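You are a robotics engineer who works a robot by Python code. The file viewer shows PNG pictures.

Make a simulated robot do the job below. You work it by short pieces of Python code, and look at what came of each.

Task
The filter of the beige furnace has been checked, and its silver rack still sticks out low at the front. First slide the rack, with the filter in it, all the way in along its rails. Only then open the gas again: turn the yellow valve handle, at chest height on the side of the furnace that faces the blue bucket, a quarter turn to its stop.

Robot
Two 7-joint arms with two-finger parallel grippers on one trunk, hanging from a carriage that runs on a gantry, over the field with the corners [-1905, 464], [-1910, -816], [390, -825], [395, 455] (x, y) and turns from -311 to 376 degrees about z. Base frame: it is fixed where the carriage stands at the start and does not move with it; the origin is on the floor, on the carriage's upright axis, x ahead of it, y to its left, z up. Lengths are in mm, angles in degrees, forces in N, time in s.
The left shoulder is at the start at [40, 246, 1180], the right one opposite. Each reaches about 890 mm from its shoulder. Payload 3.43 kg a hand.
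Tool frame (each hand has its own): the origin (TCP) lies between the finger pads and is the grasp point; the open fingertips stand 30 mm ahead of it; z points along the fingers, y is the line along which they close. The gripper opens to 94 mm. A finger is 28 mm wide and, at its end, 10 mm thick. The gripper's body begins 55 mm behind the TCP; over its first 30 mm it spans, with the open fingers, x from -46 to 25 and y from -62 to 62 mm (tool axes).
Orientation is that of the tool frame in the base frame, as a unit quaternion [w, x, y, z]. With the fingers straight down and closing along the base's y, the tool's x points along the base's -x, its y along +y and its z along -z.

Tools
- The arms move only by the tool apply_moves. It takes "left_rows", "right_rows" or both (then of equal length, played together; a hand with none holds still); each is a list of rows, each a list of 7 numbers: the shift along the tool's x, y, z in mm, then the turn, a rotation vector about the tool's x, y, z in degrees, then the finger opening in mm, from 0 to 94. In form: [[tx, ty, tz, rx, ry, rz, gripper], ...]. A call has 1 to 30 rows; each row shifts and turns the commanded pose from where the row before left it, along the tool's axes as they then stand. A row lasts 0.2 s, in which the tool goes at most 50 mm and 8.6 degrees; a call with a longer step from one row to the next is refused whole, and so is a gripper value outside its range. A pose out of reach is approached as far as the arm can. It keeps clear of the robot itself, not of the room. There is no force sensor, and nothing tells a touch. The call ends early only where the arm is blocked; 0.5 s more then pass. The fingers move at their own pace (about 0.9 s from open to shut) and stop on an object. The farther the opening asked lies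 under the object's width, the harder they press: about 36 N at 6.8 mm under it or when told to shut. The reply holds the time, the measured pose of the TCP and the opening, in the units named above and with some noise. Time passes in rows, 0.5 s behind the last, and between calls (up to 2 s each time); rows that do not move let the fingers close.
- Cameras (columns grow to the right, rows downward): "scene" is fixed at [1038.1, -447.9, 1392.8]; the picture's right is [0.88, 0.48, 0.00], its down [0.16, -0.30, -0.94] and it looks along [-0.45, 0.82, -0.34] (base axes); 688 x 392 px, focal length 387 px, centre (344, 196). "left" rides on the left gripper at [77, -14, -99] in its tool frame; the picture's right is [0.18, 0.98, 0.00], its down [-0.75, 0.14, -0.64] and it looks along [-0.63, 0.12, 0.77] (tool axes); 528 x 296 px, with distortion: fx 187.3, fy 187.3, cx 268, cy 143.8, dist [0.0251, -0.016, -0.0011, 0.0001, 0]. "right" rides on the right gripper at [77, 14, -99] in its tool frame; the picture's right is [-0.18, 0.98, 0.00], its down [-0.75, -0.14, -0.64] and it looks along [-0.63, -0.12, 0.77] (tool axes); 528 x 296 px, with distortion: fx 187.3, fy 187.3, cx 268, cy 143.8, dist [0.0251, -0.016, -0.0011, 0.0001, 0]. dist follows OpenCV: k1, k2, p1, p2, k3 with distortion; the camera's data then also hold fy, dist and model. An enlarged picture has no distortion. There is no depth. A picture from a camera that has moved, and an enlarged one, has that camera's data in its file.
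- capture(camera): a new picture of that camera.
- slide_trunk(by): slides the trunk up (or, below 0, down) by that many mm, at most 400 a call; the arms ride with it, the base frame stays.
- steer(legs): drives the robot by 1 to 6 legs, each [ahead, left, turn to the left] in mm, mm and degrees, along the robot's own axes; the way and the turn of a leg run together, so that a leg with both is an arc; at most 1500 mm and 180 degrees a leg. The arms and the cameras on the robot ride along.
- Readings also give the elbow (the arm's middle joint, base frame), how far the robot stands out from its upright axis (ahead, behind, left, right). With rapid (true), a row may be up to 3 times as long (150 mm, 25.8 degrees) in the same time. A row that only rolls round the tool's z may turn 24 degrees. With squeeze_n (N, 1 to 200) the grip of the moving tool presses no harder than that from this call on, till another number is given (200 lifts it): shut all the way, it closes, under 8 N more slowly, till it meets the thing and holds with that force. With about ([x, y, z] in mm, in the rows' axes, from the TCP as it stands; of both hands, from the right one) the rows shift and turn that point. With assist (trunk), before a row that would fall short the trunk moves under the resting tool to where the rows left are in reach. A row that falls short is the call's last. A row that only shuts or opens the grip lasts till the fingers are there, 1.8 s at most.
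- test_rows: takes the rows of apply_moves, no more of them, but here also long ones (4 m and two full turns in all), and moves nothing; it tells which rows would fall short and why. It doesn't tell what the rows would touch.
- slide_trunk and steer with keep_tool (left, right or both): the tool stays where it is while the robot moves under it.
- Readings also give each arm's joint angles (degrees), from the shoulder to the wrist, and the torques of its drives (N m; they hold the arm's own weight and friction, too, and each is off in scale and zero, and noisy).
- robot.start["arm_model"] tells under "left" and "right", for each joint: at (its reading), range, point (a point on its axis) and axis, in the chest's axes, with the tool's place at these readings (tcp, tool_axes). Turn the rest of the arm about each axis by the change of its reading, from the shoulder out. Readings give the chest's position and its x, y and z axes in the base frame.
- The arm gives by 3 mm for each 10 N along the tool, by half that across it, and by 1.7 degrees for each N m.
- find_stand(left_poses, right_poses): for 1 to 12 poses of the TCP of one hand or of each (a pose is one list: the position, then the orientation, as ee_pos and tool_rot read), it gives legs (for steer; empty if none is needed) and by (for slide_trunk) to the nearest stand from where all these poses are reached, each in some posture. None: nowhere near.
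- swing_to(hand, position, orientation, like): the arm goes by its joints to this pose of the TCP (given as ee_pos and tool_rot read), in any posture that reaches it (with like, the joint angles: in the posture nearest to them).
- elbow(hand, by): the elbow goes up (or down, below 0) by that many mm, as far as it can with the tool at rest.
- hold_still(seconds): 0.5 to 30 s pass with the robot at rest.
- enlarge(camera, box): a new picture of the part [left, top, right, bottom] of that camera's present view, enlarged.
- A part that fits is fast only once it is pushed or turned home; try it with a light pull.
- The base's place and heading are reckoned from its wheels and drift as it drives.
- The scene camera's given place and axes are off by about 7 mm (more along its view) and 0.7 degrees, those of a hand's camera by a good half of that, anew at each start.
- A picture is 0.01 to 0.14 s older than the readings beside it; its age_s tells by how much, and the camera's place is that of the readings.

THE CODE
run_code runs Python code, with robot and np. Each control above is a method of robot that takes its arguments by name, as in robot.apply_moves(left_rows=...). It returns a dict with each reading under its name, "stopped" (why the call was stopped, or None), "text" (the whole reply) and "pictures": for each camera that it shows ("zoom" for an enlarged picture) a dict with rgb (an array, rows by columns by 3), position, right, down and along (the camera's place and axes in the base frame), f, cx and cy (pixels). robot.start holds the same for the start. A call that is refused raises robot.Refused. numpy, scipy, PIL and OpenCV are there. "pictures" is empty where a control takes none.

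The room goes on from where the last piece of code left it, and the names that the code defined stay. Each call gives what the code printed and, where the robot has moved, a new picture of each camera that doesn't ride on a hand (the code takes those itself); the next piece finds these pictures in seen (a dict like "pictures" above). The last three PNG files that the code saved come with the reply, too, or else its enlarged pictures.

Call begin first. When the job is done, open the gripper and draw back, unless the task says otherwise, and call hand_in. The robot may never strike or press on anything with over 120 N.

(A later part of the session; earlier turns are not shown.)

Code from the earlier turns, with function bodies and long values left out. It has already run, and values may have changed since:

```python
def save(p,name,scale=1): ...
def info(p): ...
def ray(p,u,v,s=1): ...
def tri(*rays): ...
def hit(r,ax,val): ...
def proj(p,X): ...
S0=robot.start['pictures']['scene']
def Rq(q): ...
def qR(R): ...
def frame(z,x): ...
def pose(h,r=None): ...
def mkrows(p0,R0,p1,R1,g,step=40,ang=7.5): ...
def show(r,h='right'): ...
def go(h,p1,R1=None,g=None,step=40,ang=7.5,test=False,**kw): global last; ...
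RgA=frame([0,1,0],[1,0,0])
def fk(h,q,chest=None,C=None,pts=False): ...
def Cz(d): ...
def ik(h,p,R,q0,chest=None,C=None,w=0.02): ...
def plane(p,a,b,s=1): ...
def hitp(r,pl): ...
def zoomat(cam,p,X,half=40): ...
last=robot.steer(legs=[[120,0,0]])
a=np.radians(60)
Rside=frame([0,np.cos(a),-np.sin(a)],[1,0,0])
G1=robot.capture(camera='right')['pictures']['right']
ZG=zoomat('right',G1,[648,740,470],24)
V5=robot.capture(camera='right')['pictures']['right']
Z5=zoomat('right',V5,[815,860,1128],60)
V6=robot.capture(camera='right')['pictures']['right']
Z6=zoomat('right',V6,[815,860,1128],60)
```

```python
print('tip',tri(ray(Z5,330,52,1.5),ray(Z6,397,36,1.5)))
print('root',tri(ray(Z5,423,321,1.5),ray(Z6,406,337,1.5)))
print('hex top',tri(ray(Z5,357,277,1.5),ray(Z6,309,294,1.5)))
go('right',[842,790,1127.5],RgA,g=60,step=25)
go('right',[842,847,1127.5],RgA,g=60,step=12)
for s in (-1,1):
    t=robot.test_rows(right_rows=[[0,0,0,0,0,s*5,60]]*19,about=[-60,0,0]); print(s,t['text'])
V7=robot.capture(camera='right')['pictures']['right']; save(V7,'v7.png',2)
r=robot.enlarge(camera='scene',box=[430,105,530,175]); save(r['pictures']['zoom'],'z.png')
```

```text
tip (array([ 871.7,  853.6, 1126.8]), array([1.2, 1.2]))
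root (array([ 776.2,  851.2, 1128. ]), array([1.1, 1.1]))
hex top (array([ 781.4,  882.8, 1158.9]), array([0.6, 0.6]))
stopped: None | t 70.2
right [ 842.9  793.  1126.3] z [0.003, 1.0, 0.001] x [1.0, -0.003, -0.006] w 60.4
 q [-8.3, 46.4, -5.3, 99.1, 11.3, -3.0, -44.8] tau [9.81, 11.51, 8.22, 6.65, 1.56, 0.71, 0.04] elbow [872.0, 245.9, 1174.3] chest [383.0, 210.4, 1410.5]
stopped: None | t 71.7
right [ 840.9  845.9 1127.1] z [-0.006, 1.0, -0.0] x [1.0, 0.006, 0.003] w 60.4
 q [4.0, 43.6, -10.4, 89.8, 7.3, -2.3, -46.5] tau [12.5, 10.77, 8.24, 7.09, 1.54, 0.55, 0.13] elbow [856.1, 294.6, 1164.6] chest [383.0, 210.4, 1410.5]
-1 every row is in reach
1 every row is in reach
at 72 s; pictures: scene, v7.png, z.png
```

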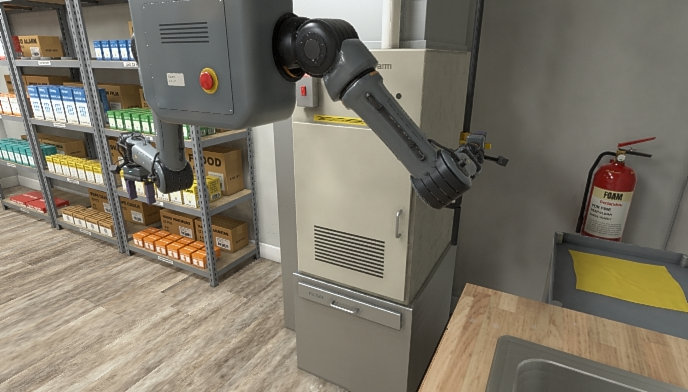

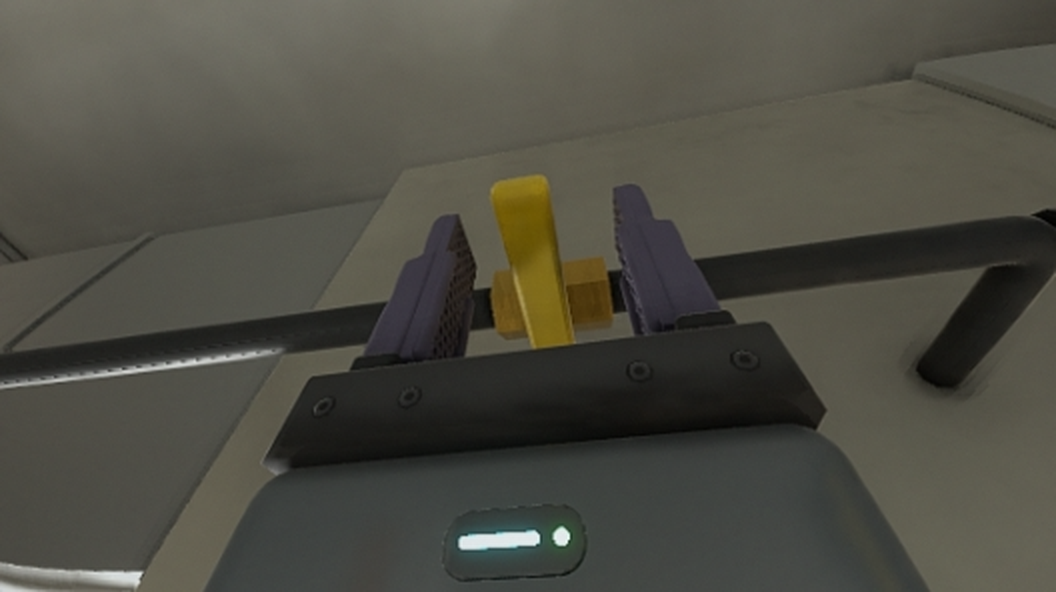

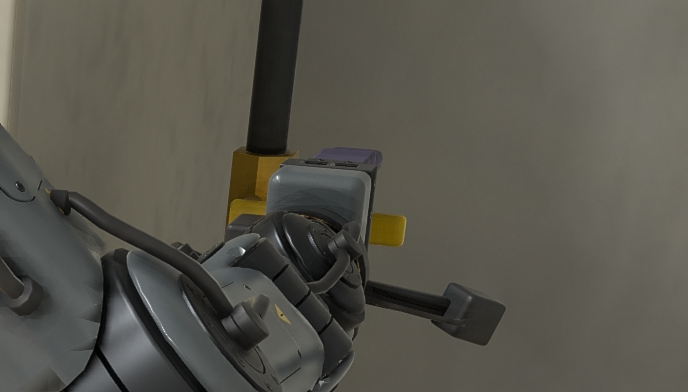

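```python
last=robot.apply_moves(right_rows=[[0,0,0,0,0,0,0]],squeeze_n=40); show(last)
PIV=np.array([781.5,0,1127.8])
def vstate():
    p,R=pose('right');M=R.as_matrix();d=p-PIV
    print(' pos ang %.1f r %.1f y %.1f roll %.1f w %.1f'%(np.degrees(np.arctan2(d[2],d[0])),np.hypot(d[0],d[2]),p[1],np.degrees(np.arctan2(M[2,0],M[0,0])),last['right_width']),last['right_joint torques'],last['stopped'])
vstate()
ang=0
for k in range(2):
    last=robot.apply_moves(right_rows=[[0,0,0,0,0,-1,0]]*2,about=[-60,0,0]); ang+=2; print('cmd',ang,end=''); vstate()
V8=robot.capture(camera='right')['pictures']['right']; save(V8,'v8.png',2)
r=robot.enlarge(camera='scene',box=[430,105,530,175]); save(r['pictures']['zoom'],'z.png')
```

```text
stopped: None | t 72.8
right [ 842.5  844.6 1129.3] z [-0.006, 1.0, 0.003] x [1.0, 0.006, 0.006] w 22.5
 q [3.8, 43.7, -10.3, 90.0, 7.4, -2.3, -46.4] tau [11.17, 10.7, 6.85, 5.39, 0.97, 0.09, 0.09] elbow [858.6, 294.4, 1165.1] chest [383.0, 210.4, 1410.6]
 pos ang 1.4 r 61.0 y 844.6 roll 0.3 w 22.5 [11.17, 10.7, 6.85, 5.39, 0.97, 0.09, 0.09] None
cmd 2 pos ang 1.9 r 60.5 y 845.5 roll 1.0 w 22.5 [12.03, 12.32, 7.69, 4.93, 1.53, 0.05, -0.47] None
cmd 4 pos ang 3.6 r 60.2 y 845.0 roll 3.3 w 22.5 [11.87, 12.85, 8.31, 4.81, 1.79, -0.16, -0.47] None
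at 74 s; pictures: scene, v8.png, z.png
```

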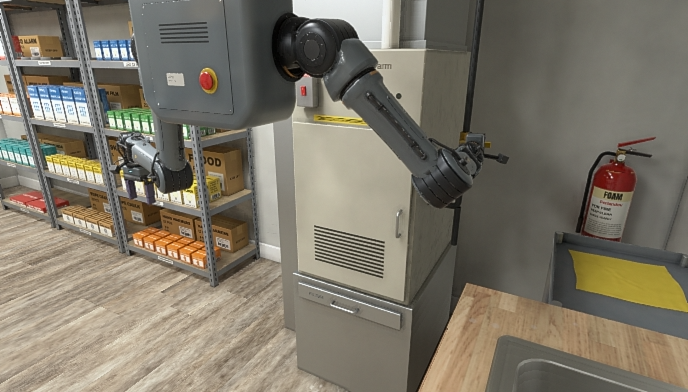

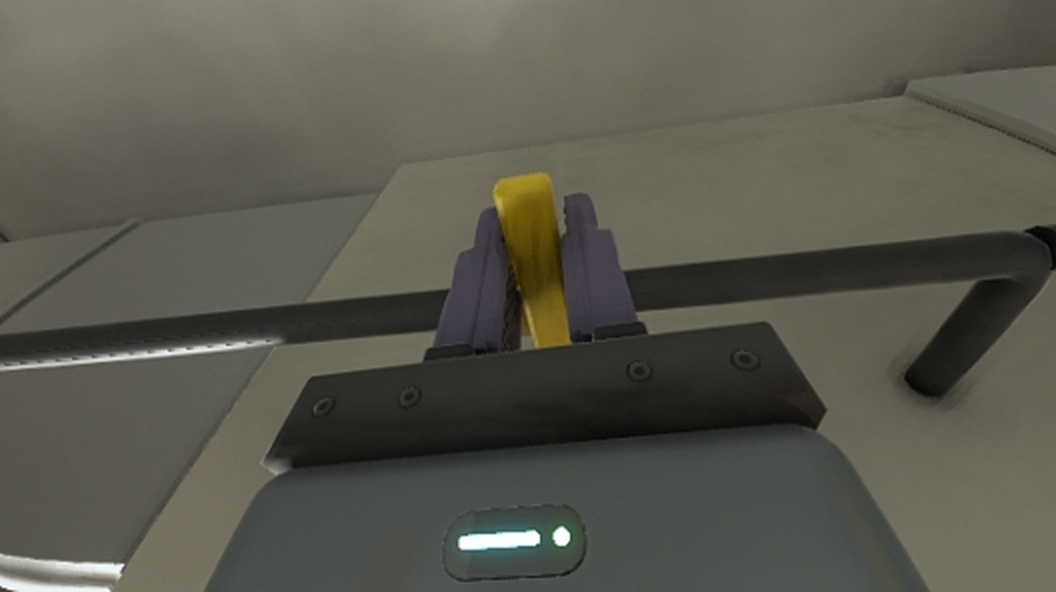

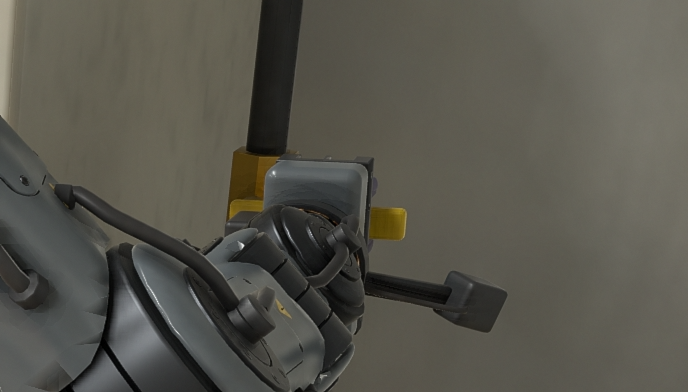

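```python
def roll():
    M=pose('right')[1].as_matrix(); return np.degrees(np.arctan2(M[2,0],M[0,0]))
for s in (4,6,10,15,15,15,15):
    n=int(np.ceil(s/3))
    last=robot.apply_moves(right_rows=[[0,0,0,0,0,-s/n,0]]*n,about=[-60,0,0]); ang+=s; print('cmd',ang,end=''); vstate()
    if ang-roll()>4 or last['stopped']: break
V9=robot.capture(camera='right')['pictures']['right']; save(V9,'v9.png',2)
r=robot.enlarge(camera='scene',box=[420,90,530,175]); save(r['pictures']['zoom'],'z.png')
```

```text
cmd 8 pos ang 6.8 r 60.1 y 846.3 roll 6.9 w 22.5 [11.67, 12.82, 8.24, 4.73, 1.62, -0.04, -0.45] None
cmd 14 pos ang 13.0 r 62.2 y 845.7 roll 13.2 w 22.5 [12.04, 12.57, 7.73, 4.8, 1.38, 0.01, -0.48] None
cmd 24 pos ang 22.3 r 61.5 y 844.7 roll 23.5 w 22.5 [14.2, 12.39, 8.75, 7.51, 1.82, 0.77, -0.2] None
cmd 39 pos ang 35.1 r 60.0 y 845.1 roll 38.7 w 22.5 [15.01, 12.03, 9.31, 7.41, 2.0, 1.13, -0.17] None
cmd 54 pos ang 50.0 r 61.8 y 845.0 roll 54.1 w 22.5 [15.46, 11.66, 9.25, 8.53, 1.8, 1.31, 0.02] None
cmd 69 pos ang 64.3 r 59.4 y 846.5 roll 69.4 w 22.5 [16.12, 10.95, 9.53, 9.42, 1.73, 1.8, 0.12] None
cmd 84 pos ang 78.0 r 58.2 y 846.5 roll 84.6 w 22.5 [17.03, 9.3, 10.14, 10.09, 2.11, 2.19, 0.13] None
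at 82 s; pictures: scene, v9.png, z.png
```

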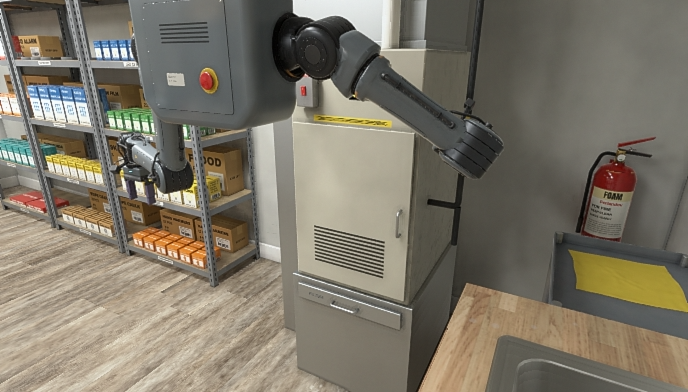

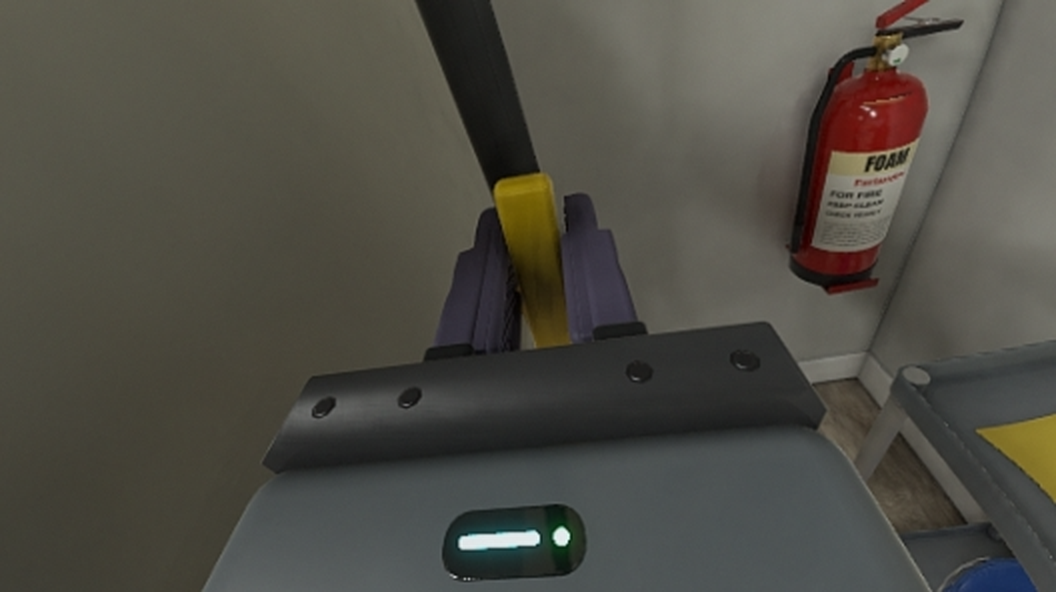

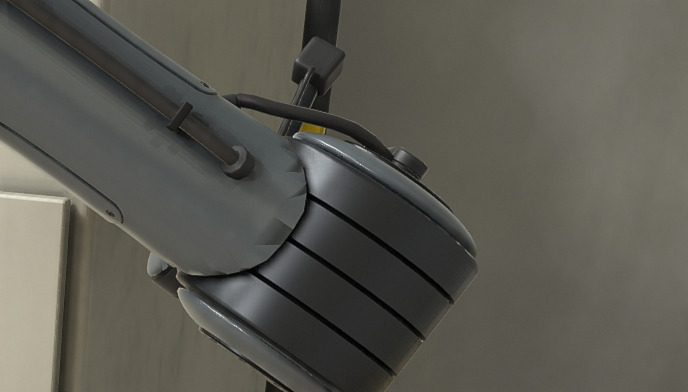

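```python
for k in range(6):
    last=robot.apply_moves(right_rows=[[0,0,0,0,0,-1,0]]*2,about=[-60,0,0]); ang+=2; print('cmd',ang,pose('right')[0],end=''); vstate()
    if ang-roll()>2.5 or last['stopped'] or abs(last['right_joint torques'][6])>1.0: break
V10=robot.capture(camera='right')['pictures']['right']; save(V10,'v10.png',2)
```

```text
cmd 86 [ 790.5  846.5 1184.9] pos ang 81.0 r 57.8 y 846.5 roll 86.6 w 22.5 [16.12, 9.89, 10.23, 10.29, 2.16, 2.14, 0.14] None
cmd 88 [ 789.   845.8 1184. ] pos ang 82.4 r 56.7 y 845.8 roll 88.4 w 22.5 [17.08, 9.28, 9.79, 9.83, 1.9, 1.93, 0.06] None
cmd 90 [ 788.5  845.7 1185.3] pos ang 83.1 r 57.9 y 845.7 roll 90.1 w 22.5 [15.83, 8.32, 8.98, 10.2, 1.8, 2.25, -0.21] None
cmd 92 [ 788.5  845.7 1185.3] pos ang 83.1 r 57.9 y 845.7 roll 90.6 w 22.5 [17.31, 8.84, 8.65, 12.7, 1.1, 3.24, -0.94] None
cmd 94 [ 788.4  845.7 1185.1] pos ang 83.1 r 57.7 y 845.7 roll 91.9 w 22.8 [17.21, 8.2, 7.44, 12.44, 0.52, 3.34, -1.1] None
at 85 s; pictures: scene, v10.png
```

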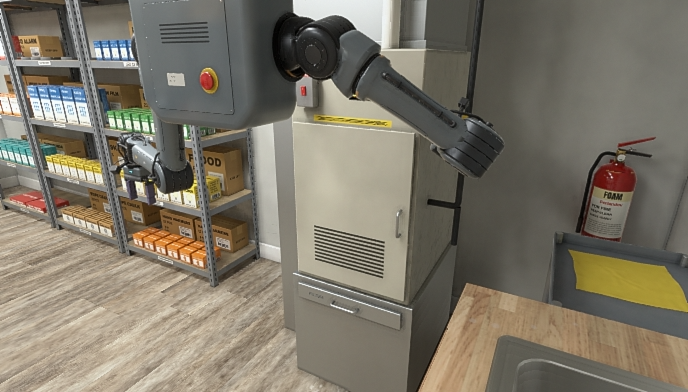

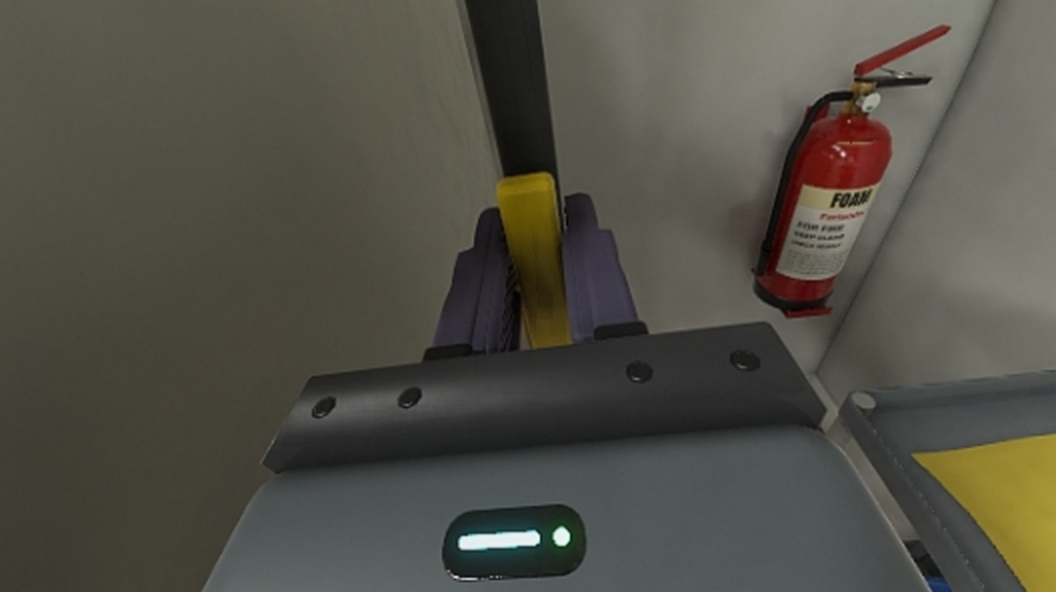

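```python
last=robot.apply_moves(right_rows=[[0,0,0,0,0,1,0]]*2,about=[-60,0,0]); vstate()
last=robot.apply_moves(right_rows=[[0,0,0,0,0,0,70]]); vstate()
last=robot.apply_moves(right_rows=[[0,0,-10,0,0,0,70]]*4+[[0,0,-25,0,0,0,94]]*4); show(last)
V11=robot.capture(camera='right')['pictures']['right']; save(V11,'v11.png',2)
```

```text
pos ang 83.1 r 57.7 y 845.7 roll 91.6 w 22.8 [17.49, 7.75, 9.11, 12.48, 1.05, 3.17, -0.49] None
 pos ang 89.9 r 59.0 y 845.3 roll 92.2 w 69.9 [13.58, 11.11, 9.35, 4.88, 1.65, 0.54, 0.1] None
stopped: None | t 88.7
right [ 780.2  706.2 1186.8] z [0.002, 1.0, -0.002] x [-0.04, 0.002, 0.999] w 93.7
 q [-13.4, 77.8, -31.1, 123.4, 47.9, -20.6, -128.3] tau [8.17, 11.54, 7.68, 4.17, 1.67, 0.58, 0.09] elbow [956.8, 253.3, 1319.6] chest [382.6, 211.1, 1410.7]
at 89 s; pictures: scene, v11.png
```

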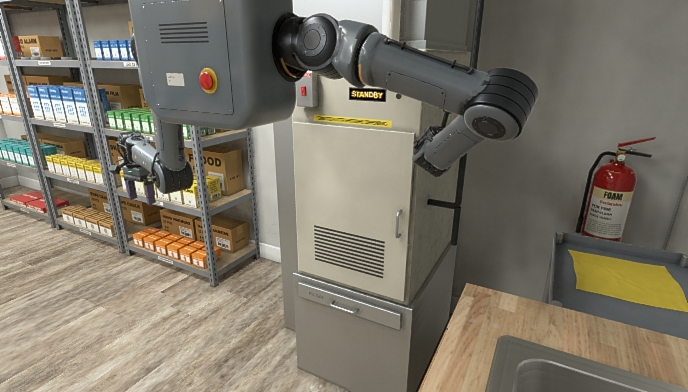

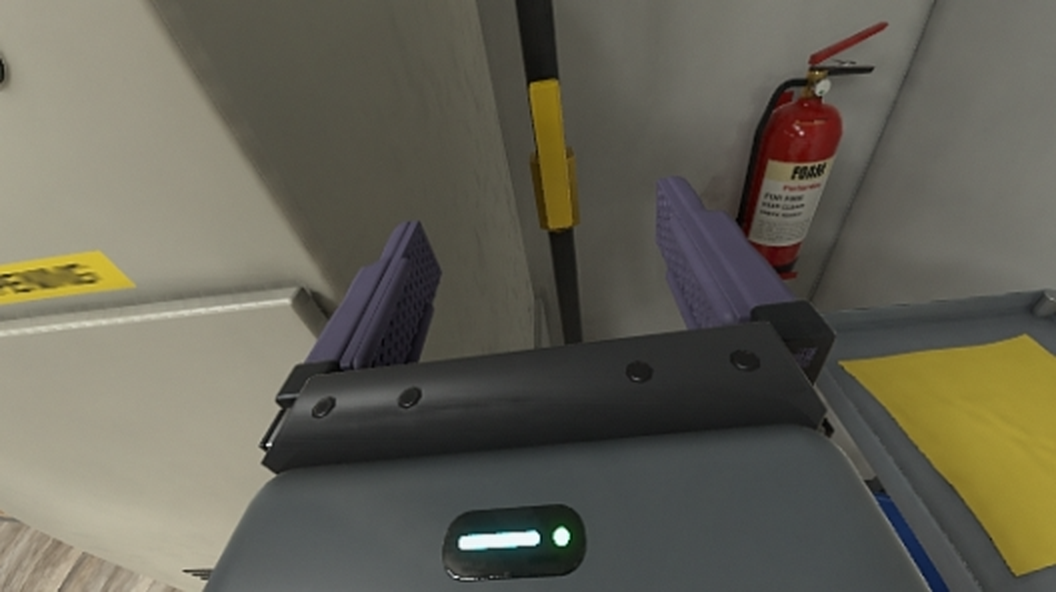

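```python
last=robot.steer(legs=[[-200,0,0],[-50,350,0]]); show(last)
last=robot.hold_still(seconds=3)
r=robot.enlarge(camera='scene',box=[435,108,505,168]); save(r['pictures']['zoom'],'za.png')
r=robot.enlarge(camera='scene',box=[370,298,420,338]); save(r['pictures']['zoom'],'zb.png')
r=robot.enlarge(camera='scene',box=[285,55,425,140]); save(r['pictures']['zoom'],'zc.png')
```

```text
stopped: None | t 92.4
right [ 439.7  457.6 1187.2] z [-0.002, 1.0, -0.0] x [-0.038, -0.0, 0.999] w 93.7
 q [-13.3, 77.7, -31.1, 123.4, 47.9, -20.6, -128.3] tau [7.5, 11.81, 7.84, 4.29, 1.67, 0.52, 0.05] elbow [618.0, 2.9, 1318.5] chest [41.1, -37.2, 1410.7]
at 95 s; pictures: scene, za.png, zb.png, zc.png
```

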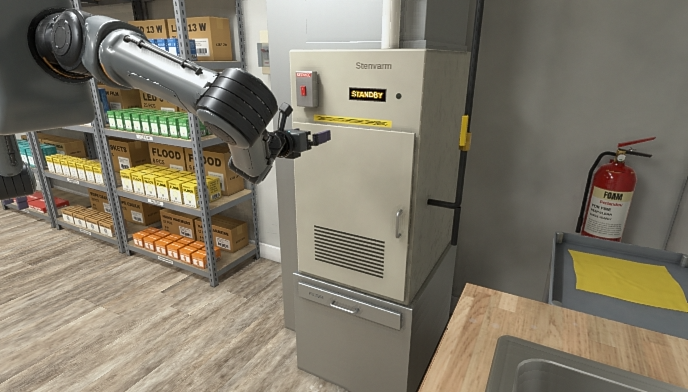

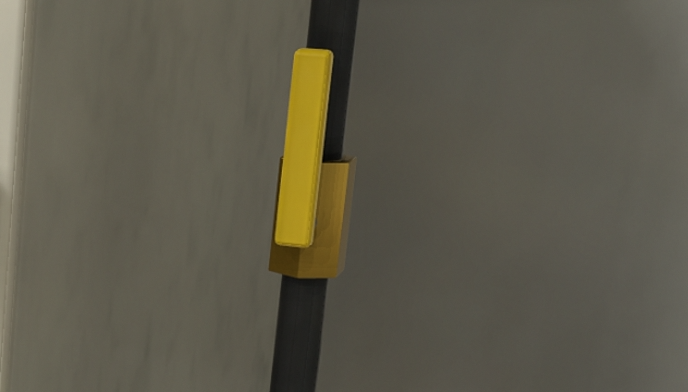

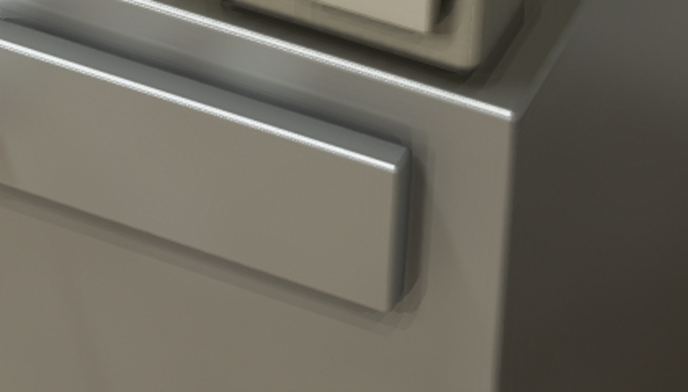

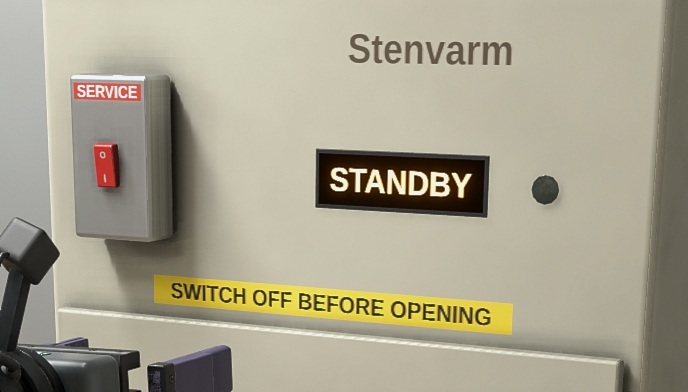

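Request:
hand_in()

```text
Handed in.
```

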